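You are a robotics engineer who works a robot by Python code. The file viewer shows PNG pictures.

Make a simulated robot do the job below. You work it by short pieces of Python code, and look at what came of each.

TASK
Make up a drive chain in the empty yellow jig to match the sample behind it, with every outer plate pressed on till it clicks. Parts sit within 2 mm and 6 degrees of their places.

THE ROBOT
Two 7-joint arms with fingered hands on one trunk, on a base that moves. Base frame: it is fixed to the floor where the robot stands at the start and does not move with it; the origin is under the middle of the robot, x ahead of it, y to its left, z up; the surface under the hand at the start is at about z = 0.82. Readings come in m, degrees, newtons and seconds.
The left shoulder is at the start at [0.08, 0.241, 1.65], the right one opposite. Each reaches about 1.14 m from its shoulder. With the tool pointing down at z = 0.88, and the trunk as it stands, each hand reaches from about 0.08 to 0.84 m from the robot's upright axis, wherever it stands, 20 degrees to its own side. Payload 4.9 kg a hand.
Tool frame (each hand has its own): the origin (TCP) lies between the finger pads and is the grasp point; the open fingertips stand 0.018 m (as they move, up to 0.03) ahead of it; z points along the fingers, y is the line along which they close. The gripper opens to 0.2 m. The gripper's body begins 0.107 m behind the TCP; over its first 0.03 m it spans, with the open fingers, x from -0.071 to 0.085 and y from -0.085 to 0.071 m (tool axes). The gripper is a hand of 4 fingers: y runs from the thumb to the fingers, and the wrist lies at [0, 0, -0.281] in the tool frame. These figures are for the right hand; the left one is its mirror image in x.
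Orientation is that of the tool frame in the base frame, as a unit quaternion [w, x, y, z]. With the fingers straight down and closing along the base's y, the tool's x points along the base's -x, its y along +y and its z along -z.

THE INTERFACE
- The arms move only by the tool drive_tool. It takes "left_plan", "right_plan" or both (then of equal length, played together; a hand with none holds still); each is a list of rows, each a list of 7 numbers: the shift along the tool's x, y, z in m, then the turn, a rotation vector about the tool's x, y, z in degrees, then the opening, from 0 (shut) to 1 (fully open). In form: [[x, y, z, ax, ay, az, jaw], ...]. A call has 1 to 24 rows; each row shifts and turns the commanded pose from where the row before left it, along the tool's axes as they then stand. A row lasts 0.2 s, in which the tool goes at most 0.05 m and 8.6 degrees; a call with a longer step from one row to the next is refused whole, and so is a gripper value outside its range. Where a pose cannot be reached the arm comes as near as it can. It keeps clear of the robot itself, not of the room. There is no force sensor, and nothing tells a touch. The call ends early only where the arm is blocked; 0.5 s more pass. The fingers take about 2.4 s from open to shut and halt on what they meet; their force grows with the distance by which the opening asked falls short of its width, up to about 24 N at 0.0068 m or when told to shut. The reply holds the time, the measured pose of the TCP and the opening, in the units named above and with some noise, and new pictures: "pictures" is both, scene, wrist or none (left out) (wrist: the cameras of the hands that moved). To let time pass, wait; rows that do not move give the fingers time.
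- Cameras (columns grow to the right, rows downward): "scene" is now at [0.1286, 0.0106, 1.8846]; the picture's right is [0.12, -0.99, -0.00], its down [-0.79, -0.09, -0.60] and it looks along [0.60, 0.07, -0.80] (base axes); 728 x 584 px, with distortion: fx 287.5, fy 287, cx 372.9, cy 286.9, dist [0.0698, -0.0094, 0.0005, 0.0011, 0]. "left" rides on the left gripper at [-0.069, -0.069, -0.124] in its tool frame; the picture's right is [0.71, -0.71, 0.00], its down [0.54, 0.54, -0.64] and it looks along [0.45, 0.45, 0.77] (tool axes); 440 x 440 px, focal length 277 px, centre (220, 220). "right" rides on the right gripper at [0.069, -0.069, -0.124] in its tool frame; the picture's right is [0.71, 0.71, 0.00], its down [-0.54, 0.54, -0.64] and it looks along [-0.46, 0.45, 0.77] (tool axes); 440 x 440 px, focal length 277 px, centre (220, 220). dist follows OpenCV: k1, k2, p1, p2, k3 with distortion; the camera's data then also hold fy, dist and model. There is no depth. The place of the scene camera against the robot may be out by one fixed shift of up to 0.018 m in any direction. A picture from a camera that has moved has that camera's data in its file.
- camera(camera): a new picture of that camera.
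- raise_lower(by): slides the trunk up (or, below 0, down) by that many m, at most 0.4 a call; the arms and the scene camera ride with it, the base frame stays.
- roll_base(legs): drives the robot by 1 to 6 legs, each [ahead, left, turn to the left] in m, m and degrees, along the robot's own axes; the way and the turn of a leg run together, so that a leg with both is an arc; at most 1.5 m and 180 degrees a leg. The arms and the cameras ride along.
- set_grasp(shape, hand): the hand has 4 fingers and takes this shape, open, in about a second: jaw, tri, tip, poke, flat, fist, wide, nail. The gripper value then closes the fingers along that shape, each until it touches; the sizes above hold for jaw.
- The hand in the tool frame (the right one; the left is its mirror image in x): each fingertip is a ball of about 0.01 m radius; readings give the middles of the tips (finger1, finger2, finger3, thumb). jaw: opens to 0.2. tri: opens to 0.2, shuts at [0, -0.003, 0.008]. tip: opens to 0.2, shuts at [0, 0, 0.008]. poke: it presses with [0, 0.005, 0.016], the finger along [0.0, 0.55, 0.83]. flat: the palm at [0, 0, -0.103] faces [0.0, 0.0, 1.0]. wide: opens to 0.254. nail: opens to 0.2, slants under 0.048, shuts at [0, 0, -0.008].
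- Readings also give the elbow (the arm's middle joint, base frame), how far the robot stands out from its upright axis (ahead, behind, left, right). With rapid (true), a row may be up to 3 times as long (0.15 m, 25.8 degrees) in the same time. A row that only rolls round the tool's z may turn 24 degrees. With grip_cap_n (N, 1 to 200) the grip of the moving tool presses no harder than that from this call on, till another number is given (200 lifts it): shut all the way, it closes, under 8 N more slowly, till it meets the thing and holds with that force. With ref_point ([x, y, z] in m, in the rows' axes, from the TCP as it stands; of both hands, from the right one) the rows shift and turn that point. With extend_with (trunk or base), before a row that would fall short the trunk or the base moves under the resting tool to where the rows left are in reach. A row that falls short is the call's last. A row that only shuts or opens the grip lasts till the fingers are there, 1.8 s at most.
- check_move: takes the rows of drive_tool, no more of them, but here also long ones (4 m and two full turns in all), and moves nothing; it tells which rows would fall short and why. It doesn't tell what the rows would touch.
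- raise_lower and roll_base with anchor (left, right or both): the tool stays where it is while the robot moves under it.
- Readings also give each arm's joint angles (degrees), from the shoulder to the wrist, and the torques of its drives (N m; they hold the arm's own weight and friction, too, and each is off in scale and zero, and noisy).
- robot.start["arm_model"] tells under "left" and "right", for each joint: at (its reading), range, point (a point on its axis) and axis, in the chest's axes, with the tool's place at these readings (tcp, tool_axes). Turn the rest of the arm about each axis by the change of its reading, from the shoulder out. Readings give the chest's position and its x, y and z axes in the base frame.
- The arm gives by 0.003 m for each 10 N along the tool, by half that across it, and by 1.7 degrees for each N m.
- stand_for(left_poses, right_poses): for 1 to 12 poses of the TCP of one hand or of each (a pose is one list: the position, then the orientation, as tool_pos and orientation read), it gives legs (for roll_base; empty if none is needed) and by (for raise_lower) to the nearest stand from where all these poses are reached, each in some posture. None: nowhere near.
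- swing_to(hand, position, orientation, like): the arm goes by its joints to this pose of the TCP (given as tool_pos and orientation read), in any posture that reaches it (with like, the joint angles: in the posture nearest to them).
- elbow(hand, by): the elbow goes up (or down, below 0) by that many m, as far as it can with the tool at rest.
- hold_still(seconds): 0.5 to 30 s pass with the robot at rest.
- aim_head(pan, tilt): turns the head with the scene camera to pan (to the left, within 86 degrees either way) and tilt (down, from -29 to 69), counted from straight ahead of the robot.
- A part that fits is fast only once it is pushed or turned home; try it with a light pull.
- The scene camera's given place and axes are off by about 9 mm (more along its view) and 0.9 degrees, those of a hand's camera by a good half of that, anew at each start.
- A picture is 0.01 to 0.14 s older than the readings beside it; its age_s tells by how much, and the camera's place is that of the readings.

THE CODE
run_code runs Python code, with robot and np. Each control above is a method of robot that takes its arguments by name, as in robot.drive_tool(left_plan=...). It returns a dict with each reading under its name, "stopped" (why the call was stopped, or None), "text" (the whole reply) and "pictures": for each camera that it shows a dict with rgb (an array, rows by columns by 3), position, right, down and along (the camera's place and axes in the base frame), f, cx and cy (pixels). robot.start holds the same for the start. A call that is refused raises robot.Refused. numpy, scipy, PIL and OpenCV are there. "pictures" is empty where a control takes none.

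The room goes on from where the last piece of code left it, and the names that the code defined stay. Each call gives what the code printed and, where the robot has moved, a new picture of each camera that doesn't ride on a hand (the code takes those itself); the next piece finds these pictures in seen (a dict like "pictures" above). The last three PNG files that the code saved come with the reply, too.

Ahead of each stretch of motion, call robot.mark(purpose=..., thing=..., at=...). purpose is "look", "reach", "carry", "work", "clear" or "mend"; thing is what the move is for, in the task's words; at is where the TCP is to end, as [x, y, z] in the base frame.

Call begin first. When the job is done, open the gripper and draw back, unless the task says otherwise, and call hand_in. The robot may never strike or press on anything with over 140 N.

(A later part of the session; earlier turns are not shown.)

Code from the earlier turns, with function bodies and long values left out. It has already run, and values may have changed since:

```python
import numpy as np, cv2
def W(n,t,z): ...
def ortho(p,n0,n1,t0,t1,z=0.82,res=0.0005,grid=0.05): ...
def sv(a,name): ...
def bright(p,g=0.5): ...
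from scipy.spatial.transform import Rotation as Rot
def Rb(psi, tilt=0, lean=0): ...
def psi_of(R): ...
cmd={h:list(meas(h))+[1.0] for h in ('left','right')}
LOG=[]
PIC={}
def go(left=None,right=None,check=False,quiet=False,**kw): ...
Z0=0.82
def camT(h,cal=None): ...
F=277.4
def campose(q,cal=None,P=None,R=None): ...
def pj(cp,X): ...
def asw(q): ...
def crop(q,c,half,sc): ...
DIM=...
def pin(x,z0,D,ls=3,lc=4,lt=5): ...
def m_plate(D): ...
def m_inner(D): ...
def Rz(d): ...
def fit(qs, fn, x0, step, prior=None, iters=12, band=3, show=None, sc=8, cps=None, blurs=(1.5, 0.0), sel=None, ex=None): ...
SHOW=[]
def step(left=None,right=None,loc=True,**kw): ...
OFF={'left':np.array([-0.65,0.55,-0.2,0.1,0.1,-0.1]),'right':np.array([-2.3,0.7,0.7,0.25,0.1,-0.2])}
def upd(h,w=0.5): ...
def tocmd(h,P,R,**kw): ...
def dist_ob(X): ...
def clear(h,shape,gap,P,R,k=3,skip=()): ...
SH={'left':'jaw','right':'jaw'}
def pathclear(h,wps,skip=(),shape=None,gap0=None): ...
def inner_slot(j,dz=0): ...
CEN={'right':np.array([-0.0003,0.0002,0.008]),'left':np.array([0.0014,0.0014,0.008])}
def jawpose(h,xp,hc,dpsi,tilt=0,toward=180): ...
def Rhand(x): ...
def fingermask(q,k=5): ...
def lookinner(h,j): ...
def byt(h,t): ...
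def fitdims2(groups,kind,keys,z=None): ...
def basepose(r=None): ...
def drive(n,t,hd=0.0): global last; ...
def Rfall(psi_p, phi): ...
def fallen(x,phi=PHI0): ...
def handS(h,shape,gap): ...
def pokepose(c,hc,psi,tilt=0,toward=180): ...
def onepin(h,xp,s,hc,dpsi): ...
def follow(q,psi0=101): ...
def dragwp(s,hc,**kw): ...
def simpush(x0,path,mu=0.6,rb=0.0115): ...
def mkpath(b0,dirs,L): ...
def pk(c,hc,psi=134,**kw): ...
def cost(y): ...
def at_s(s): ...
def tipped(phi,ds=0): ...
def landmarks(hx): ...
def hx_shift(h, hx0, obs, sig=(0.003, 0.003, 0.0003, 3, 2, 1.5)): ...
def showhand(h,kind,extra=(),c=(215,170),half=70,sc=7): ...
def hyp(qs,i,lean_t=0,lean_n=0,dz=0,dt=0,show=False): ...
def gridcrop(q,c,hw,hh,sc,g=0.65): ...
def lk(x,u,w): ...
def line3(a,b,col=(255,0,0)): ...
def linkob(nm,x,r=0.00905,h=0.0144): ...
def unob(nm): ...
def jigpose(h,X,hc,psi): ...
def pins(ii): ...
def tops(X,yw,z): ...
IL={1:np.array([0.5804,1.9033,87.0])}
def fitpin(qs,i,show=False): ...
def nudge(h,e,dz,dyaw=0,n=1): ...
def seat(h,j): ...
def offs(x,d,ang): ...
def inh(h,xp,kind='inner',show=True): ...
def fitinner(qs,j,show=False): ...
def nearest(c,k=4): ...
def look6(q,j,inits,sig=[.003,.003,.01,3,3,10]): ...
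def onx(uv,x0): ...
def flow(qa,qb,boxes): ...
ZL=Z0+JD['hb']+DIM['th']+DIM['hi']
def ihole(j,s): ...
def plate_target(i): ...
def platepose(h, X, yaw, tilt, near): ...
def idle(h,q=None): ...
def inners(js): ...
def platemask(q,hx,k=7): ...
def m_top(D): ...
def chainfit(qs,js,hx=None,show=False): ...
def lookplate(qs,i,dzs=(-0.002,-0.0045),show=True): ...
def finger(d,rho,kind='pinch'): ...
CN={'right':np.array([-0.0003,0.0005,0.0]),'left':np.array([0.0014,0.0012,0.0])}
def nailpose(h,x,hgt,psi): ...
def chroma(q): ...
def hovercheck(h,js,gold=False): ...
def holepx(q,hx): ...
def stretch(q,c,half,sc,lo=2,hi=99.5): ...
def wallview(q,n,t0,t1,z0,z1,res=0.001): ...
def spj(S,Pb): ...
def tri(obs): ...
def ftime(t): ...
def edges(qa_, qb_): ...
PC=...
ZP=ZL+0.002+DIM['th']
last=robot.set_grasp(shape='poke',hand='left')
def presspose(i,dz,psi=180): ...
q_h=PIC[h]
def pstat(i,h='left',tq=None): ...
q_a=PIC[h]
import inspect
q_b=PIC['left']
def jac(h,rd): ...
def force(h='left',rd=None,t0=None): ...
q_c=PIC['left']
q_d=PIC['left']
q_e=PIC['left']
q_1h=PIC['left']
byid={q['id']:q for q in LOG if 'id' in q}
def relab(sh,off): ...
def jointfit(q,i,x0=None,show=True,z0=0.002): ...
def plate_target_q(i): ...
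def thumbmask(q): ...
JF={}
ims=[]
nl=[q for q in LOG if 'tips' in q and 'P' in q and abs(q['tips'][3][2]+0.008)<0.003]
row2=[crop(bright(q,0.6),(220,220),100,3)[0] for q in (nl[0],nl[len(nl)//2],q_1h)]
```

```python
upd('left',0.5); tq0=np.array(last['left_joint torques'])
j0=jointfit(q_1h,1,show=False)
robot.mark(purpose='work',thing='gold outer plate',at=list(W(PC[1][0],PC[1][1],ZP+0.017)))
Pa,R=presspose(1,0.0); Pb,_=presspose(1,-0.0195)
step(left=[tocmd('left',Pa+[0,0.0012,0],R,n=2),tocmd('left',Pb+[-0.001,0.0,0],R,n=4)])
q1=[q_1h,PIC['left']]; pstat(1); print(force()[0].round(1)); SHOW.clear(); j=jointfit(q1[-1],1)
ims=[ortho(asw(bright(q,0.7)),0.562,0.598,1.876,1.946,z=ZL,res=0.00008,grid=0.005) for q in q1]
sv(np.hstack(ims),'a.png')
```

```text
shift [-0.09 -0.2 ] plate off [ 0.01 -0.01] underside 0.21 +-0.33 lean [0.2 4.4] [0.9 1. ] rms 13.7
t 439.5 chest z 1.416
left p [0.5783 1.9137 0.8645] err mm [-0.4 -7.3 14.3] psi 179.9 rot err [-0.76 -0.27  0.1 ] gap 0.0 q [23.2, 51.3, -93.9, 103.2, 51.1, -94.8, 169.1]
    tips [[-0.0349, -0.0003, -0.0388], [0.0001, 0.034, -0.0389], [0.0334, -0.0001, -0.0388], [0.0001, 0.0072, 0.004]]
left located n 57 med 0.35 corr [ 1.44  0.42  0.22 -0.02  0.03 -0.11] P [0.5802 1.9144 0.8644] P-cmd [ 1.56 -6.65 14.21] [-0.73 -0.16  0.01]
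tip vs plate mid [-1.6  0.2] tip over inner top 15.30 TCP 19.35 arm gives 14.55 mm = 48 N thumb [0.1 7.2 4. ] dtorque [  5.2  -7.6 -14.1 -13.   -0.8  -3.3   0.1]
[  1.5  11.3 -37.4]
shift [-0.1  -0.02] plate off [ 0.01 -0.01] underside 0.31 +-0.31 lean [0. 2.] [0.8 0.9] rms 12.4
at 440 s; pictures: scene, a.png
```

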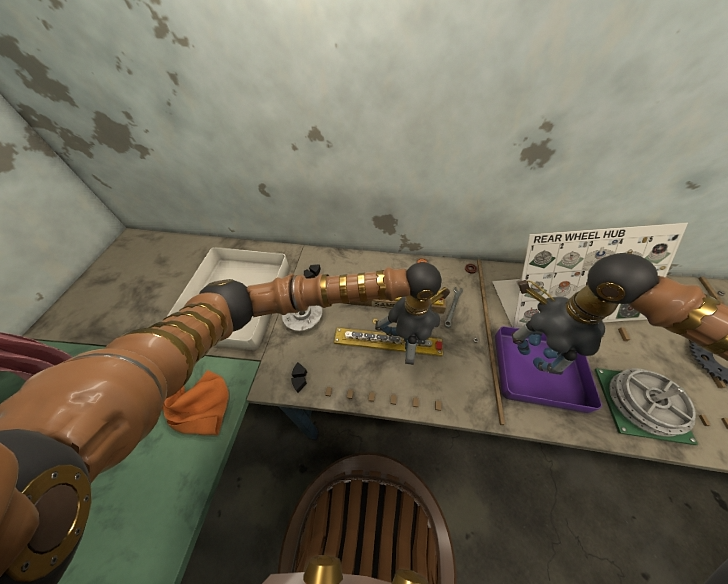

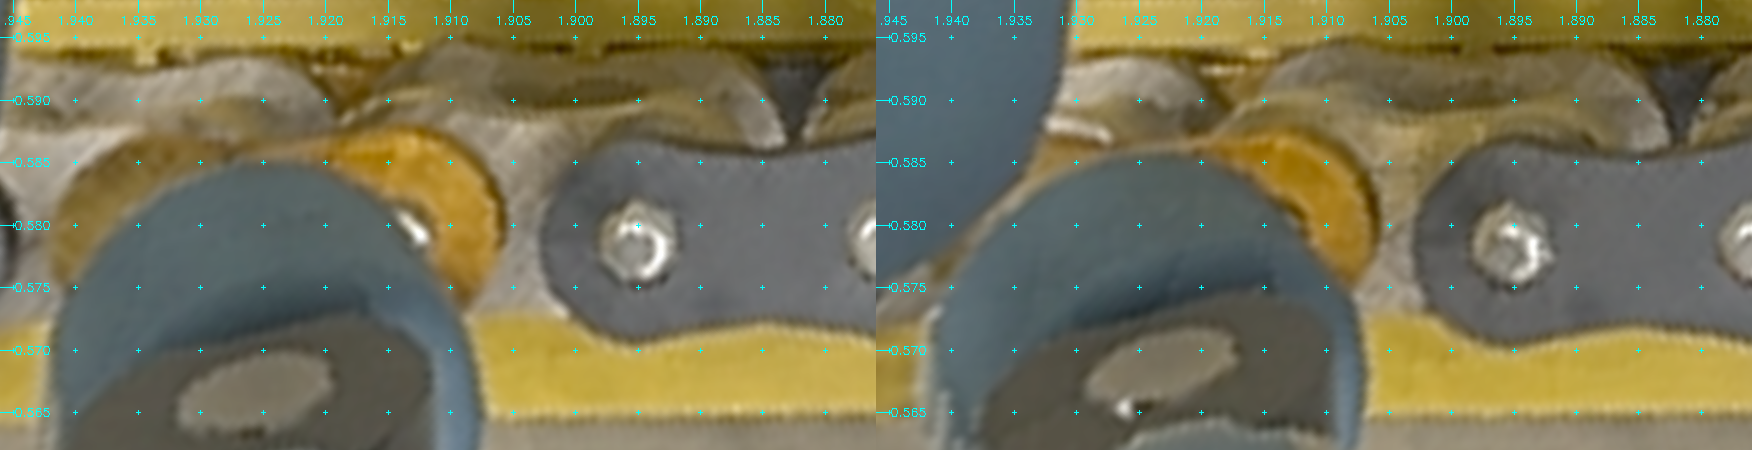

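```python
c=[]
for q in LOG[190:]:
    if 'P' not in q or 'rgb' not in q: continue
    cp=campose(q)
    for i in range(6):
        X=np.r_[PC[i],ZL+0.003]; d=cp[1].T@(X-cp[0])
        if d[2]>0.05 and abs(d[0]/d[2])<0.73 and abs(d[1]/d[2])<0.73:
            uv=(220+277*d[:2]/d[2]).astype(int); pa=q['rgb'][max(0,uv[1]-14):uv[1]+14,max(0,uv[0]-14):uv[0]+14].astype(float)
            blue=np.mean((pa[...,2]>pa[...,0]*1.3)); v=cp[0]-X; el=np.degrees(np.arctan2(v[2],np.hypot(*v[:2])))
            if blue<0.1 and pa.mean(2).std()>15: c.append((q['id'],q['h'],i,round(float(np.linalg.norm(v)),3),round(el),v.round(3).tolist(),uv))
seen_=set(); sel=[]
for a in c:
    key=(a[1],a[2],tuple((np.array(a[5])/0.02).round()))
    if key in seen_: continue
    seen_.add(key); sel.append(a)
for a in sel:
    if a[3]<0.33 and (a[4]<45): print(a[:6])
```

```text
(198, 'right', 0, 0.212, 41, [-0.075, 0.142, 0.138])
(201, 'right', 0, 0.207, 39, [-0.074, 0.144, 0.129])
(267, 'right', 0, 0.262, 36, [-0.001, 0.213, 0.153])
(267, 'right', 1, 0.232, 41, [-0.001, 0.174, 0.153])
(270, 'right', 0, 0.26, 35, [-0.0, 0.213, 0.149])
(270, 'right', 1, 0.229, 40, [-0.0, 0.175, 0.149])
(314, 'left', 2, 0.234, 42, [0.006, -0.174, 0.156])
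(314, 'left', 3, 0.264, 36, [0.007, -0.212, 0.156])
(314, 'left', 4, 0.295, 32, [0.007, -0.25, 0.156])
(314, 'left', 5, 0.328, 28, [0.007, -0.288, 0.156])
(316, 'left', 5, 0.325, 28, [0.011, -0.288, 0.151])
(317, 'left', 2, 0.227, 40, [0.009, -0.174, 0.146])
(317, 'left', 3, 0.258, 35, [0.009, -0.212, 0.146])
(317, 'left', 4, 0.289, 30, [0.009, -0.25, 0.146])
(317, 'left', 5, 0.323, 27, [0.01, -0.288, 0.146])
(320, 'left', 3, 0.245, 38, [0.074, -0.178, 0.151])
(320, 'left', 4, 0.274, 34, [0.074, -0.216, 0.151])
(320, 'left', 5, 0.305, 30, [0.074, -0.254, 0.151])
(321, 'left', 2, 0.216, 42, [0.072, -0.144, 0.144])
(321, 'left', 3, 0.243, 36, [0.073, -0.182, 0.144])
(321, 'left', 4, 0.272, 32, [0.073, -0.22, 0.144])
(326, 'left', 4, 0.246, 38, [0.074, -0.178, 0.153])
(326, 'left', 5, 0.275, 34, [0.074, -0.216, 0.153])
(327, 'left', 3, 0.217, 41, [0.07, -0.148, 0.141])
(327, 'left', 4, 0.244, 35, [0.07, -0.186, 0.141])
(327, 'left', 5, 0.274, 31, [0.071, -0.224, 0.141])
at 440 s; pictures: none, as the robot has not moved
```

```python
rows=[]
for k,(t0,t1) in ((317,(1.94,2.10)),(327,(1.94,2.10))):
    q=byid[k] if k in byid else LOG[k]
    rows.append(ortho(asw(bright(q,0.8)),0.565,0.595,t0,t1,z=ZL+0.0023,res=0.0001,grid=0.01)[:300,:1600])
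q=byid[23]; print(campose(q)[0])
rows.append(ortho(asw(bright(q,0.8)),0.717,0.757,1.84,2.0,z=Z0+0.065-0.0034,res=0.0001,grid=0.01)[:400,:1600])
sv(np.vstack(rows),'a.png')
q=byid[317]; q2=byid[327] if 327 in byid else LOG[327]
sv(np.hstack([crop(bright(q,.8),pj(campose(q),np.r_[PC[3],ZL]),42,10)[0],crop(bright(q2,.8),pj(campose(q2),np.r_[PC[4],ZL]),42,10)[0]]),'b.png')
```

```text
[0.5293 1.999  1.0165]
at 440 s; pictures: a.png, b.png
```

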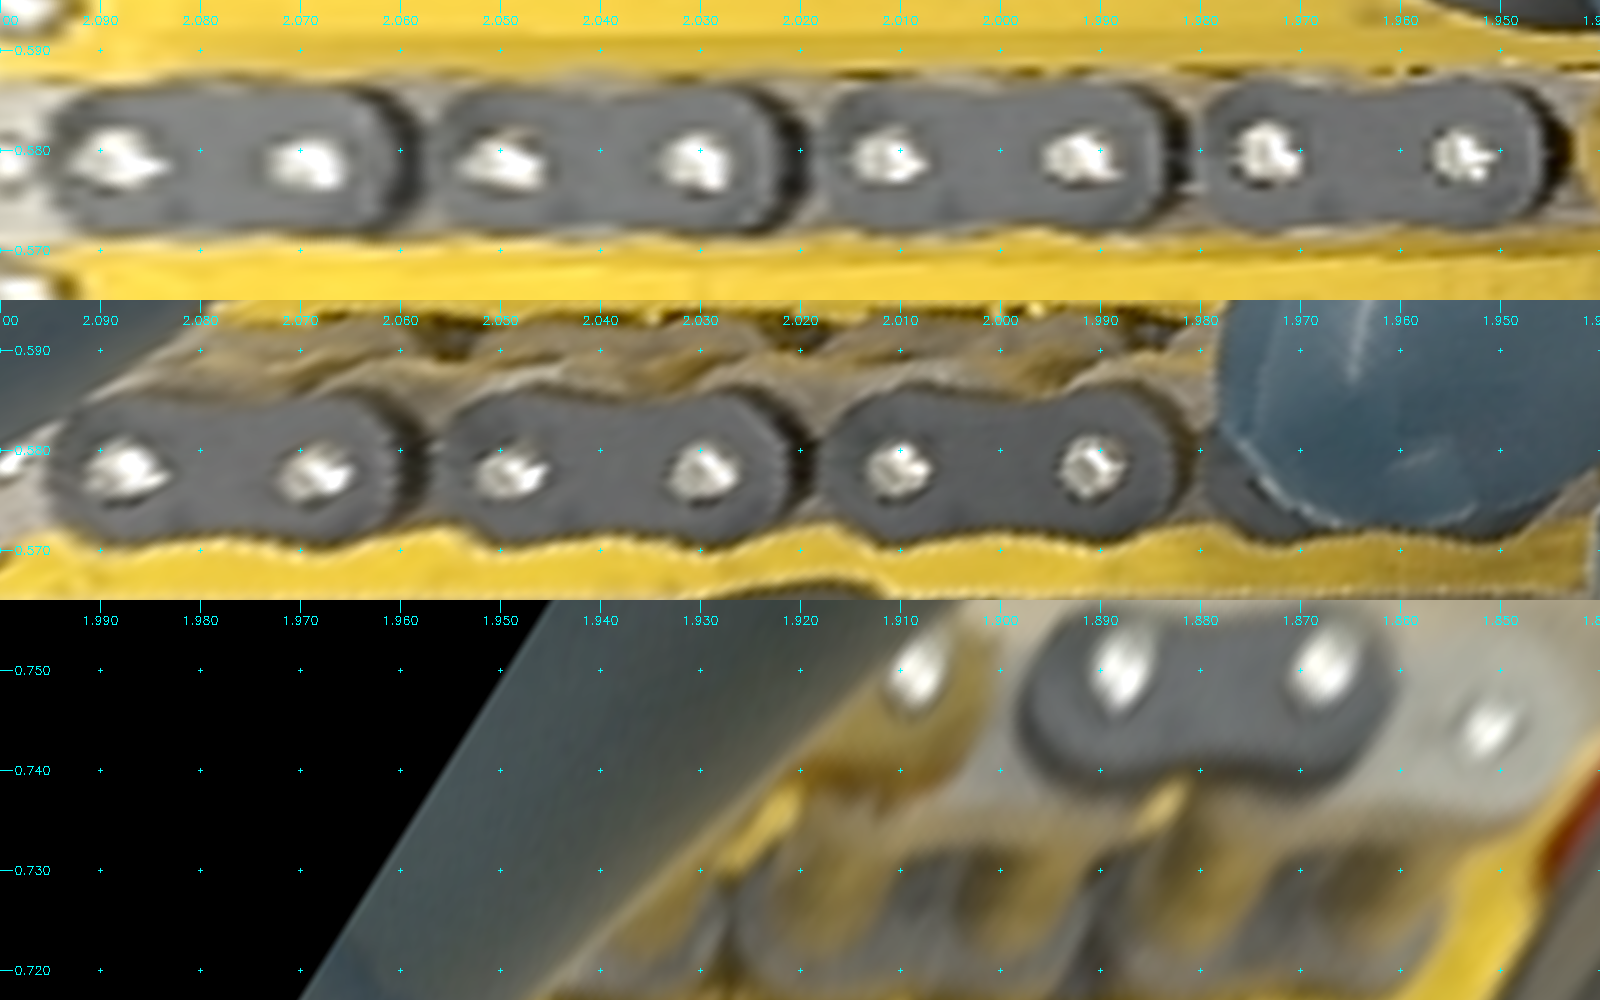

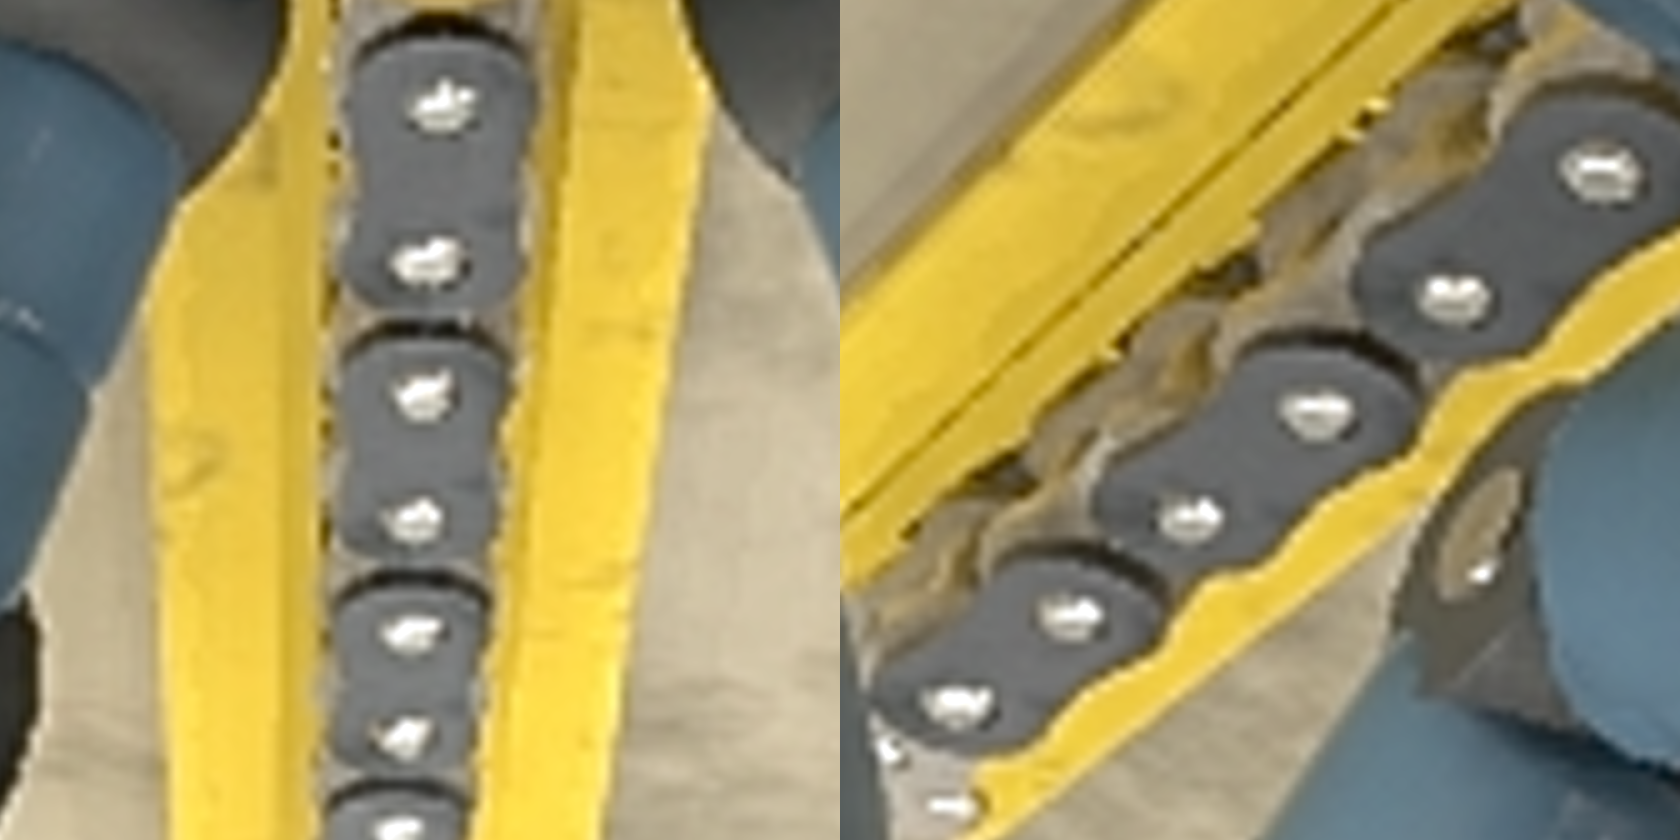

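```python
print(CN,CEN,SH)
for k in ('OB','OBS','OBST'):
    if k in globals(): print(k,list(globals()[k].keys()) if isinstance(globals()[k],dict) else len(globals()[k]))
tp=[q for q in LOG if 'tips' in q and 'P' in q and abs(q['tips'][0][0])>0.1 and q['tips'][3][2]>0.004]
print([(q['id'],q['h'],(np.array(q['tips'])[[1,3]]*1e3).round().tolist()) for q in tp if abs(q['tips'][3][1])<0.014][:12])
```

```text
{'right': array([-0.0003,  0.0005,  0.    ]), 'left': array([0.0014, 0.0012, 0.    ])} {'right': array([-0.0003,  0.0002,  0.008 ]), 'left': array([0.0014, 0.0014, 0.008 ])} {'left': 'poke', 'right': 'jaw'}
OB ['jig', 'red', 'chain', 'sample', 'schain', 'carrier', 'carrierhub', 'damp1', 'damp2', 'wtray', 'orange', 'dring', 'wrench', 'nut0', 'wood0', 'wood1', 'wood2', 'wood3', 'wood4', 'wood5', 'div1', 'ptray', 'hub', 'hubbase', 'hubshaft', 'bl1', 'bl2', 'sprocket', 'blue', 'damp3', 'nut1.08', 'gw1.08', 'nut1.03', 'gw1.03', 'st1.18', 'st1.13', 'rednut', 'div2', 'damp4', 'pulley', 'disc', 'ramp', 'ramphub', 'ring', 'sl1', 'gw3', 'bbase', 'shaft', 'g4', 'sl2', 'g5', 'g6', 'n7', 'rollers', 'rtray', 'nutx', 'gwash', 'scr1', 'scr2', 'sjig', 'fin', 'ringst', 'rampst', 'damp1_0', 'damp1_1', 'damp1_2', 'damp1_3']
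[(10, 'right', [[-0.0, 11.0, 8.0], [-0.0, -10.0, 8.0]]), (13, 'right', [[-0.0, 11.0, 8.0], [-0.0, -10.0, 8.0]]), (14, 'left', [[0.0, 10.0, 8.0], [0.0, -9.0, 8.0]]), (15, 'left', [[0.0, 10.0, 8.0], [0.0, -9.0, 8.0]]), (16, 'left', [[-1.0, 12.0, 8.0], [0.0, -9.0, 8.0]]), (17, 'left', [[-1.0, 12.0, 8.0], [0.0, -9.0, 8.0]]), (18, 'left', [[0.0, 11.0, 8.0], [0.0, -9.0, 8.0]]), (20, 'right', [[0.0, 10.0, 8.0], [-0.0, -10.0, 8.0]]), (22, 'right', [[-1.0, 11.0, 8.0], [-0.0, -10.0, 8.0]])]
at 440 s; pictures: none, as the robot has not moved
```

```python
ims=[crop(bright(byid[k],0.7),(220,205),60,5)[0] for k in (10,14,16,20,214,218)]
sv(np.vstack([np.hstack(ims[:3]),np.hstack(ims[3:])]),'a.png')
for q in LOG[:60]:
    if 'P' in q and 'tips' in q:
        t=np.array(q['tips']); print(q['id'],q['h'][0],(q['P']-[0,0,Z0]).round(4),'dz %.1f'%((q['P'][2]-q['cp'][2])*1e3),round(psi_of(q['R'])),(t[[1,3],1:]*1e3).round().astype(int).tolist(),'tilt %.0f'%np.degrees(np.arccos(-q['R'][2,2])))
```

```text
0 r [0.5029 1.7855 0.1331] dz 1.6 78 [[24, -8], [-23, -8]] tilt 0
1 l [0.4957 2.1007 0.1112] dz -0.4 145 [[23, -7], [-24, -8]] tilt 0
2 r [0.4964 1.7711 0.0773] dz 0.8 52 [[26, 9], [-36, 8]] tilt 0
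3 l [0.4769 2.0974 0.0668] dz 0.2 146 [[27, 9], [-39, 8]] tilt 0
4 r [0.4965 1.7707 0.0774] dz 0.9 52 [[26, 9], [-36, 8]] tilt 0
5 l [0.4765 2.0976 0.0666] dz 0.1 146 [[27, 9], [-39, 8]] tilt 0
6 r [0.5002 1.7744 0.0247] dz 0.6 53 [[17, 8], [-19, 8]] tilt 0
7 l [0.4798 2.1014 0.0247] dz -0.2 145 [[17, 8], [-18, 8]] tilt 0
8 l [0.4798 2.1014 0.0247] dz -0.2 145 [[17, 8], [-18, 8]] tilt 0
9 r [0.5002 1.7744 0.0247] dz 0.6 53 [[17, 8], [-19, 8]] tilt 0
10 r [0.4999 1.7743 0.0244] dz 0.3 53 [[11, 8], [-10, 8]] tilt 0
11 l [0.508  2.0268 0.0583] dz -1.2 150 [[25, 8], [-25, 8]] tilt 0
12 l [0.5092 2.0265 0.0254] dz -0.8 150 [[25, 8], [-25, 8]] tilt 0
13 r [0.5206 1.7741 0.0701] dz 1.0 53 [[11, 8], [-10, 8]] tilt 0
14 l [0.5091 2.0265 0.0257] dz -0.5 150 [[10, 8], [-9, 8]] tilt 0
15 l [0.5784 2.0849 0.0618] dz 0.3 106 [[10, 8], [-9, 8]] tilt 0
16 l [0.5764 2.0825 0.0397] dz 0.5 115 [[12, 8], [-9, 8]] tilt 0
17 l [0.5769 2.0844 0.0361] dz 1.5 115 [[12, 8], [-9, 8]] tilt 0
18 l [0.5771 2.083  0.0347] dz 0.3 115 [[11, 8], [-9, 8]] tilt 0
19 l [0.5767 2.0832 0.0742] dz -0.1 115 [[21, 8], [-21, 8]] tilt 0
20 r [0.5808 1.9136 0.0404] dz 0.9 75 [[10, 8], [-10, 8]] tilt 0
21 l [0.5991 2.2708 0.1328] dz 1.2 115 [[26, 8], [-26, 8]] tilt 0
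22 r [0.5802 1.9132 0.0339] dz 1.0 75 [[11, 8], [-10, 8]] tilt 0
23 r [0.5804 1.9128 0.0745] dz 1.6 75 [[20, 8], [-19, 8]] tilt 0
25 r [0.886  1.7791 0.0657] dz 0.4 111 [[25, 8], [-25, 8]] tilt 14
26 l [0.8167 2.1963 0.0723] dz 0.5 117 [[30, 8], [-31, 9]] tilt 0
27 r [0.9043 1.7796 0.0254] dz 1.2 110 [[25, 8], [-25, 8]] tilt 12
28 l [0.8165 2.1961 0.0217] dz 1.9 115 [[30, 8], [-30, 8]] tilt 0
29 r [0.9027 1.7784 0.025 ] dz 0.8 110 [[13, 6], [-15, 7]] tilt 12
30 l [0.8164 2.1953 0.0217] dz 2.9 115 [[21, 8], [-20, 7]] tilt 0
31 r [0.5957 1.7615 0.1096] dz 3.1 45 [[10, 6], [-12, 6]] tilt 12
32 l [0.5785 2.0931 0.0685] dz 0.5 135 [[20, 8], [-19, 8]] tilt 0
33 l [0.5791 2.0914 0.0529] dz 0.4 137 [[20, 8], [-19, 7]] tilt 1
34 l [0.5793 2.0925 0.0398] dz 0.5 137 [[20, 8], [-19, 7]] tilt 3
36 l [0.5789 2.0922 0.0704] dz 0.2 137 [[29, 9], [-29, 8]] tilt 0
37 r [0.58   2.0322 0.0668] dz 1.8 47 [[11, 6], [-11, 6]] tilt 8
38 l [0.6398 2.3109 0.1327] dz 1.2 130 [[29, 9], [-29, 8]] tilt 0
39 r [0.5797 2.0302 0.0412] dz 1.9 46 [[11, 6], [-11, 6]] tilt 1
40 r [0.5789 2.0297 0.0364] dz 2.3 46 [[11, 6], [-11, 6]] tilt 1
42 r [0.5793 2.0302 0.0762] dz 2.7 46 [[26, 8], [-26, 8]] tilt 1
43 r [0.5799 2.0365 0.0311] dz 2.0 46 [[21, 6], [-23, 6]] tilt 0
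44 r [0.5794 2.0368 0.0312] dz 2.1 46 [[22, 7], [-23, 6]] tilt 0
45 r [0.578  2.0369 0.0347] dz 2.1 46 [[17, 7], [-17, 6]] tilt 0
46 r [0.5782 2.0365 0.0347] dz 2.1 46 [[26, 9], [-27, 8]] tilt 0
47 r [0.5166 1.7514 0.205 ] dz 3.4 90 [[26, 9], [-27, 8]] tilt 0
48 l [0.8662 2.0685 0.1001] dz 33.6 125 [[79, 9], [-79, 8]] tilt 0
49 l [0.8612 2.0698 0.1023] dz 0.5 125 [[79, 9], [-79, 8]] tilt 0
50 r [0.5163 1.7519 0.2059] dz 2.2 90 [[26, 9], [-27, 8]] tilt 0
51 l [0.8816 2.0305 0.0222] dz 0.1 133 [[79, 9], [-79, 8]] tilt 0
52 l [0.8626 2.052  0.0219] dz -0.2 133 [[32, 6], [-32, 8]] tilt 0
53 l [0.865  2.04   0.0224] dz -0.3 103 [[19, 8], [-22, 7]] tilt 0
54 l [0.5788 2.0544 0.0652] dz 0.9 136 [[20, 8], [-22, 8]] tilt 0
55 l [0.5791 2.0546 0.0552] dz 1.1 136 [[20, 8], [-22, 8]] tilt 9
56 l [0.5806 2.0538 0.0435] dz 0.3 136 [[20, 8], [-22, 8]] tilt 9
58 l [0.5794 2.0531 0.0378] dz 0.8 136 [[28, 8], [-27, 8]] tilt 9
at 440 s; pictures: a.png
```

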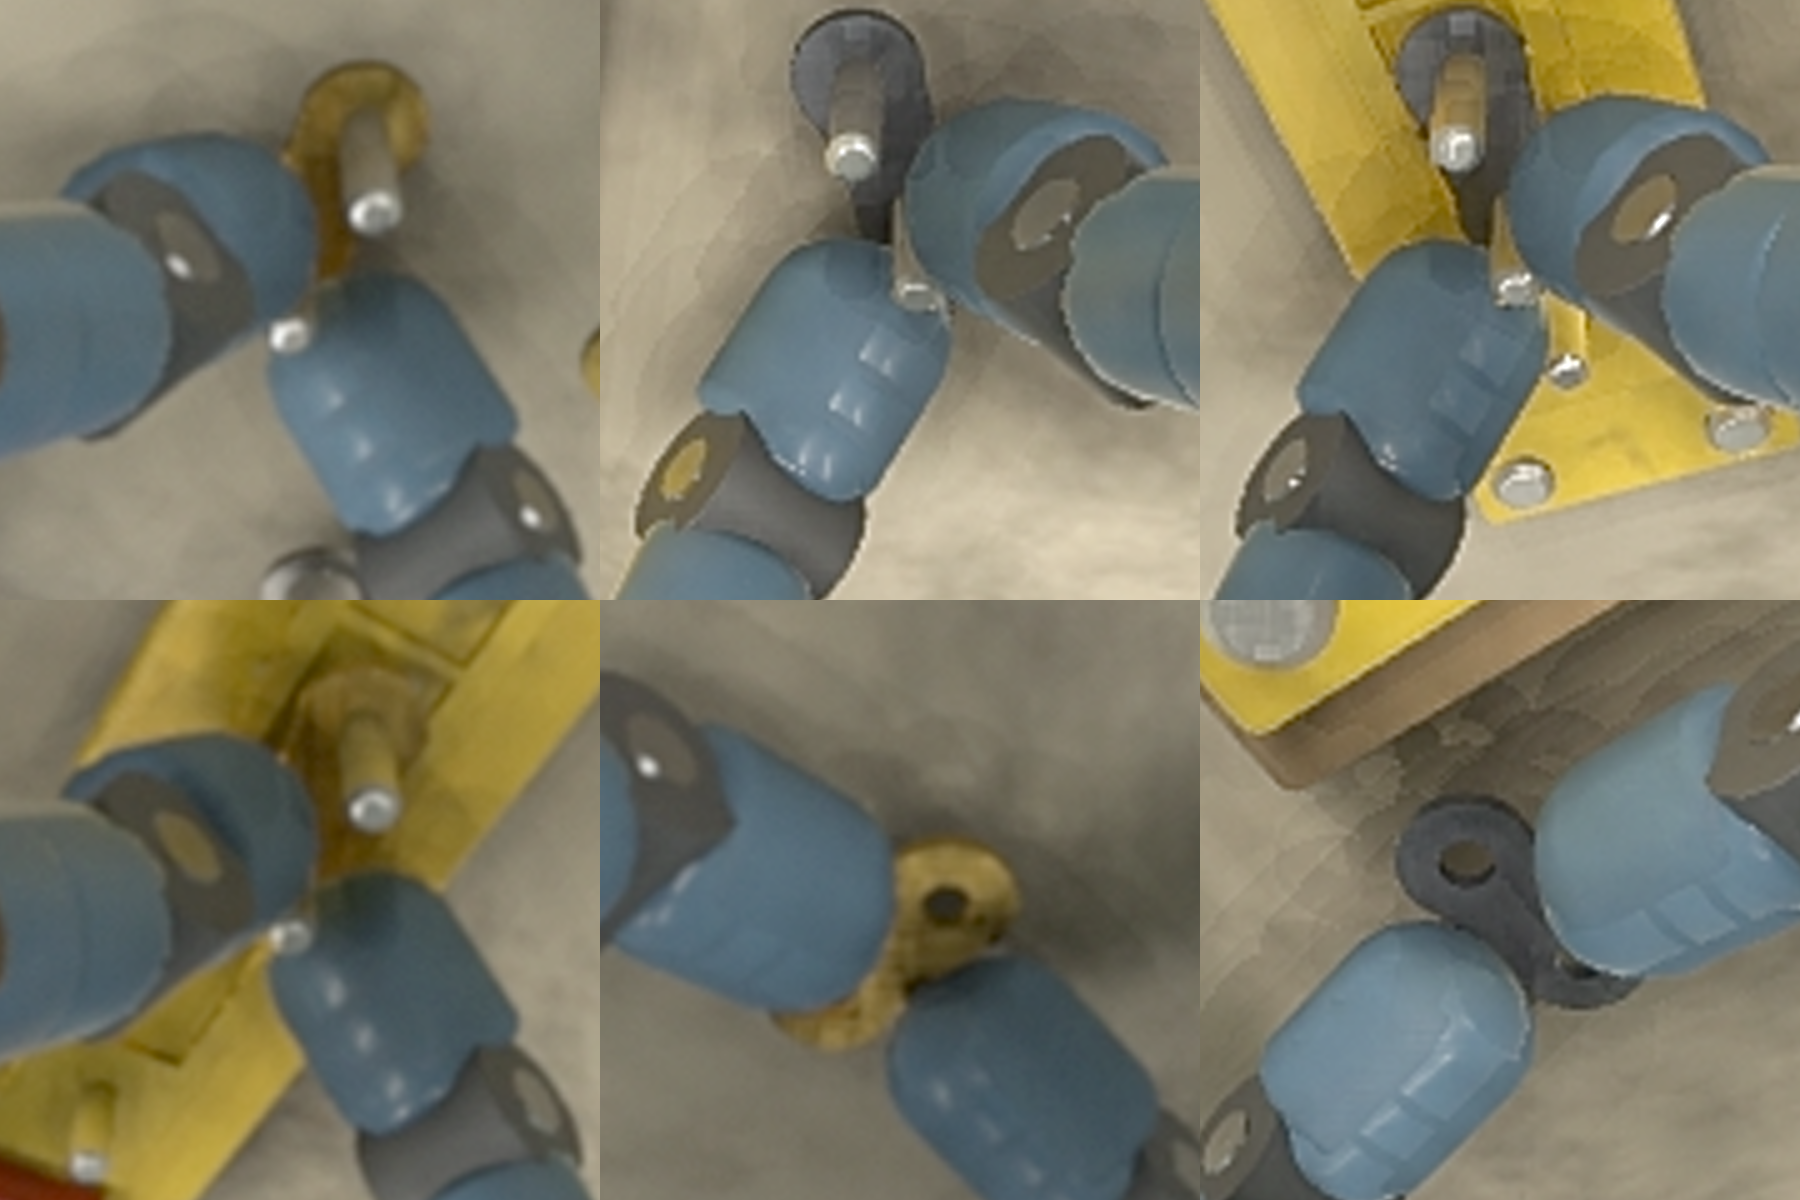

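```python
def pinchpose(i,hc,psi=90,h='left'):
    # hc: height of the tip centres over the inner links' top
    R=Rb(psi); return np.r_[PC[i],ZL+hc]-R@CEN[h],R
for i in range(6):
    P,R=pinchpose(i,0.009); print(i,clear('left','tip',0,P,R,3,skip=('chain',)))
P,R=pinchpose(0,0.047); print('open',clear('left','tip',0.2,P,R,3),P)
Pl,Rl=presspose(1,0.010)
w=[tocmd('left',Pl+[0,-0.002,0],Rl,n=3),tocmd('left',P,R)]
pathclear('left',w,skip=('chain',)); r=go(left=w,check=True); print(r['text'] if isinstance(r,dict) else r)
```

```text
0 [(13.8, 'jig'), (40.6, 'red'), (48.8, 'scr1'), ('low', 24.3)]
1 [(13.8, 'jig'), (40.4, 'red'), (50.8, 'scr1'), ('low', 24.3)]
2 [(13.8, 'jig'), (24.4, 'red'), (33.6, 'scr1'), ('low', 24.3)]
3 [(13.8, 'jig'), (29.0, 'red'), (39.9, 'scr1'), ('low', 24.3)]
4 [(13.8, 'jig'), (40.0, 'carrier'), (47.9, 'gwash'), ('low', 24.3)]
5 [(13.8, 'jig'), (20.6, 'carrier'), (22.7, 'carrierhub'), ('low', 24.3)]
open [(25.7, 'sjig'), (31.8, 'schain'), (32.2, 'sample'), ('low', 62.3)] [0.5789 1.8827 0.9   ]
left path clearance (12.2, 'jig', 'row', 0, 'of', 14) low 22.7
every row is in reach
left fingertips at the last pose, as now bent (base frame): [[1.618, 1.061, 0.938], [1.666, 1.066, 0.937], [1.662, 1.114, 0.939], [1.646, 1.084, 0.894]]
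every row is in reach
left fingertips at the last pose, as now bent (base frame): [[1.618, 1.061, 0.938], [1.666, 1.066, 0.937], [1.662, 1.114, 0.939], [1.646, 1.084, 0.894]]
at 440 s; pictures: scene
```

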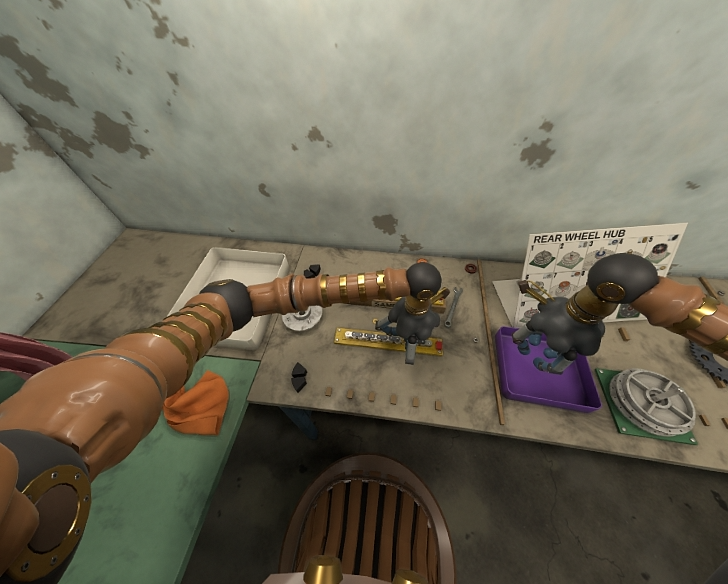

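```python
Ph,R=pinchpose(0,0.023)
robot.mark(purpose='mend',thing='outer plate',at=list(W(*Ph)))
go(left=w)
last=robot.set_grasp(shape='tip',hand='left'); SH['left']='tip'; cmd['left'][2]=1.0
Pm,_=pinchpose(0,0.040)
step(left=[tocmd('left',Pm,R,g=0.0,n=7),tocmd('left',Ph,R,g=0.0,n=6)],grip_cap_n=200)
q_p0=PIC['left']; print(last['left_fingertips'])
sv(np.hstack([cv2.resize(q_p0['rgb'],(880,880),interpolation=cv2.INTER_CUBIC),crop(bright(q_p0,0.8),(220,190),55,8)[0]]),'a.png')
```

```text
t 443.1 chest z 1.4157
left p [0.5767 1.8822 0.8996] err mm [-0.1 -0.2 -0.8] psi 90.0 rot err [-0.23  0.11  0.19] gap 0.0 q [15.7, 67.8, -101.4, 103.1, 65.4, -84.9, 90.4]
    tips [[-0.0349, -0.0003, -0.0388], [0.0001, 0.034, -0.0389], [0.0334, -0.0001, -0.0388], [-0.0003, -0.0006, 0.0076]]
t 452.0 chest z 1.4158
left p [0.5771 1.8812 0.8767] err mm [ 0.4 -1.2  0.3] psi 90.0 rot err [-0.19  0.21  0.19] gap 0.0 q [15.5, 66.0, -102.6, 101.2, 63.6, -83.6, 89.7]
    tips [[-0.1279, 0.0003, 0.0002], [0.0001, 0.0066, 0.008], [0.1285, 0.0004, -0.0005], [-0.0003, -0.0055, 0.0067]]
left located n 128 med 0.39 corr [-1.38  0.42 -0.62  0.1   0.02  0.06] P [0.5756 1.8813 0.8755] P-cmd [-1.13 -1.13 -0.85] [-0.06  0.21  0.29]
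[[-0.1279, 0.0003, 0.0002], [0.0001, 0.0066, 0.008], [0.1285, 0.0004, -0.0005], [-0.0003, -0.0055, 0.0067]]
at 452 s; pictures: scene, a.png
```

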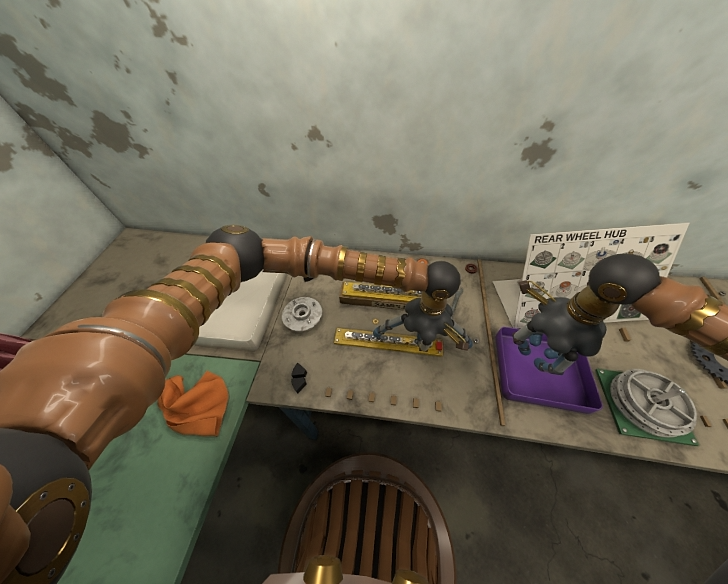

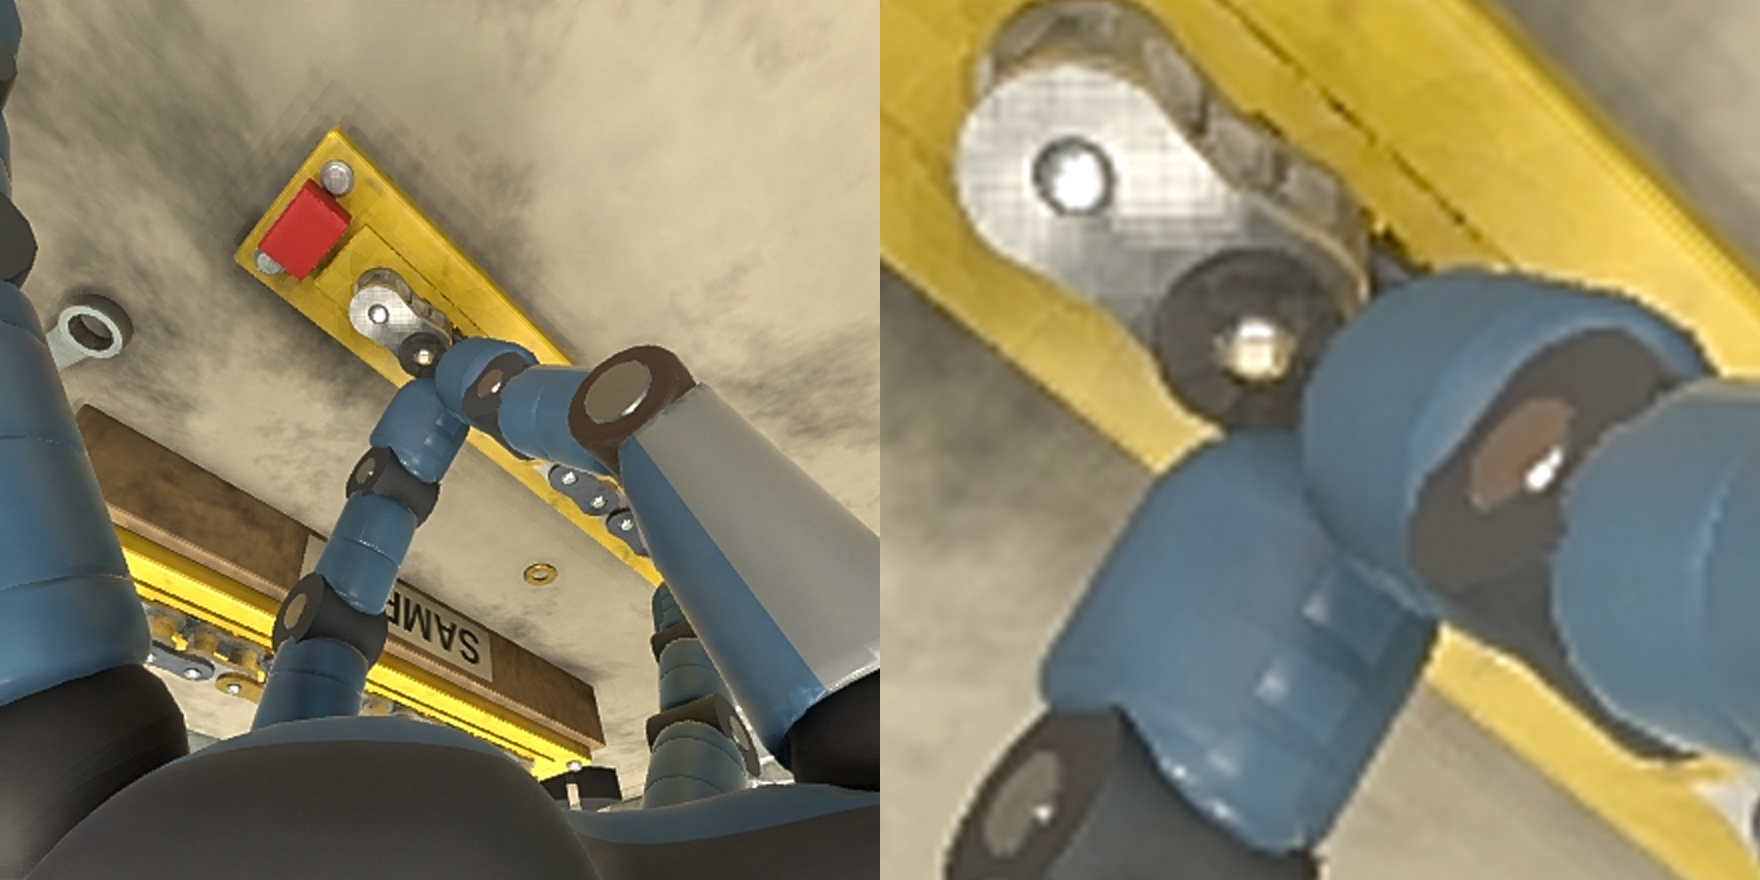

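```python
SHOW.clear(); x=jointfit(q_p0,0)
def pinchmid(q): 
    t=np.array(q['tips']); return q['P']+q['R']@((t[1]+t[3])/2+[0.0014,0.0014,0])
m=pinchmid(q_p0); print('pinch mid vs plate',((m[:2]-PC[0]-x[:2])*1e3).round(2),'height',((m[2]-ZL)*1e3).round(2))
im,f=crop(bright(q_p0,0.8),(225,190),55,9); cp=camT('left')
for k in (1,3):
    X=np.array(q_p0['tips'][k])+[0.0014,0.0014,0]; uv=f(pj(cp,X)); r=0.010*F/((X-cp[0])@cp[1][:,2])*9
    cv2.circle(im,tuple(int(v) for v in uv),int(r),(255,255,0),1); cv2.drawMarker(im,tuple(int(v) for v in uv),(255,255,0),0,10,1)
sv(np.hstack([im,SHOW[0][:990]]),'a.png')
# clearance of the two idle fingers as they now stand
for i in range(6):
    P,R=pinchpose(i,0.013); o=[]
    for k in (0,2):
        X=P+R@np.array(q_p0['tips'][k]); D=dist_ob(X[None]); o.append(sorted((round(float(v[0]-0.0125)*1e3,1),n) for n,v in D.items())[:2])
    print(i,o)
```

```text
shift [0.1  0.45] plate off [ 0.1 -0.1] underside 2.86 +-0.40 lean [-0.  -7.7] [0.9 1.7] rms 13.4
pinch mid vs plate [-2.81 -1.93] height 23.14
0 [[(52.3, 'red'), (53.1, 'nut0')], [(1.5, 'chain'), (25.0, 'jig')]]
1 [[(20.9, 'red'), (29.3, 'jig')], [(1.5, 'chain'), (25.0, 'jig')]]
2 [[(11.8, 'chain'), (13.8, 'red')], [(1.5, 'chain'), (25.0, 'jig')]]
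3 [[(0.8, 'chain'), (24.3, 'jig')], [(10.5, 'chain'), (25.0, 'jig')]]
4 [[(0.8, 'chain'), (24.3, 'jig')], [(29.1, 'jig'), (45.0, 'chain')]]
5 [[(0.8, 'chain'), (24.3, 'jig')], [(21.3, 'carrier'), (32.0, 'carrierhub')]]
at 452 s; pictures: a.png
```

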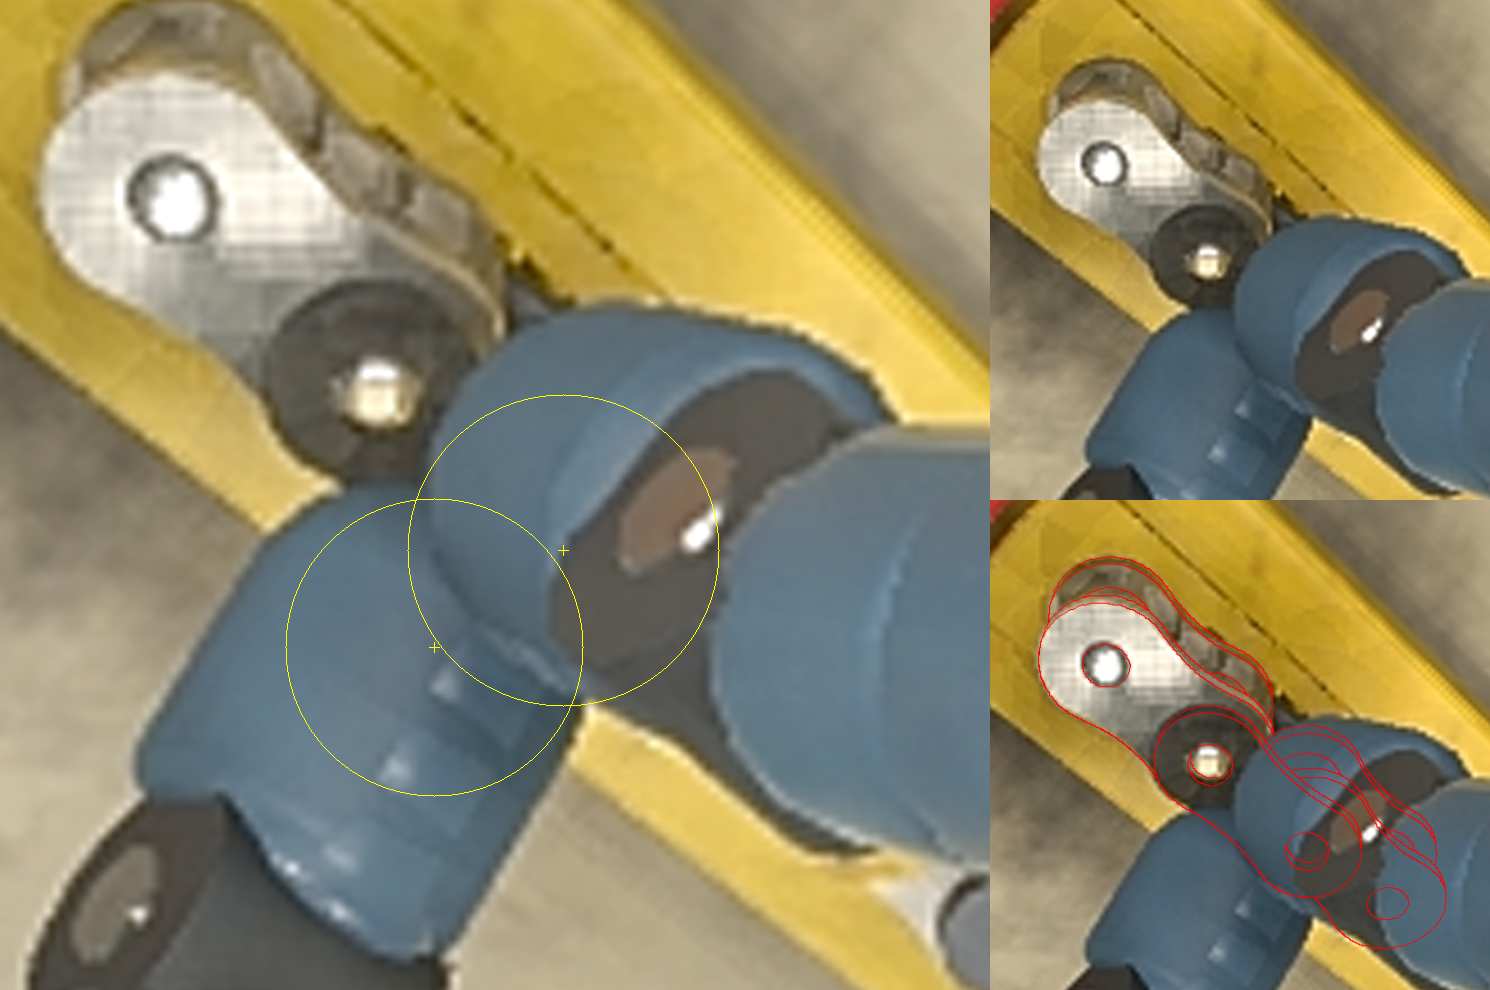

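```python
upd('left',1.0); tq0=np.array(last['left_joint torques'])
DP=np.array([0.0001-0.0005,0.0004,0])
def ppose(i,hc,psi=84): 
    P,R=pinchpose(i,hc,psi); return P+DP,R
def pinchstat(i):
    q=PIC['left']; m=pinchmid(q); t=np.array(q['tips'])*1e3; over=(q['P'][2]-q['cp'][2])*1e3-OFF['left'][2]
    print('mid vs plate',((m[:2]-PC[i])*1e3).round(1),'tips over inner top %.2f'%((m[2]-ZL)*1e3),'TCP %.2f'%((q['P'][2]-ZL)*1e3),'gives %.1f mm = %.0f N'%(over,over/0.3),'torque force',force()[0].round(1),'tips',t[[1,3]].round(1).tolist(),'idle',t[[0,2],2].round(1))
P1,R=ppose(0,0.020); P2,_=ppose(0,0.011)
robot.mark(purpose='work',thing='outer plate',at=list(W(*ppose(0,0.015)[0])))
step(left=[tocmd('left',P1,R,n=2),tocmd('left',P2,R,n=3)])
qp=[q_p0,PIC['left']]; pinchstat(0); SHOW.clear(); x=jointfit(qp[-1],0)
def orow(qs,i,w=(0.040,0.006)): return [ortho(asw(bright(q,0.6)),0.565,0.597,PC[i][1]-w[0],PC[i][1]+w[1],z=ZL,res=0.00006,grid=0.005)[:530,:760] for q in qs]
sv(np.hstack(orow(qp,0)),'a.png')
```

```text
t 453.5 chest z 1.4146
left p [0.5789 1.8835 0.868 ] err mm [-0.6 -0.9  3.1] psi 84.2 rot err [0.04 0.16 0.46] gap 0.0 q [15.5, 66.6, -103.8, 100.3, 63.9, -81.7, 83.5]
    tips [[-0.1167, 0.0005, 0.0058], [0.0001, 0.0056, 0.0067], [0.1172, -0.0001, 0.0062], [0.0001, -0.0074, 0.0072]]
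left located n 202 med 0.27 corr [-1.09 -0.25  0.12  0.08 -0.    0.  ] P [0.5786 1.8831 0.868 ] P-cmd [-0.85 -1.33  3.09] [0.09 0.14 0.47]
mid vs plate [-1.   0.4] tips over inner top 16.00 TCP 22.94 gives 3.9 mm = 13 N torque force [-0.4  1.  -7.2] tips [[0.1, 5.6, 6.7], [0.1, -7.4, 7.2]] idle [5.8 6.2]
shift [-0.06  0.3 ] plate off [ 0.18 -0.26] underside 1.54 +-0.39 lean [ 0.4 -6.8] [0.9 1.7] rms 12.5
at 454 s; pictures: scene, a.png
```

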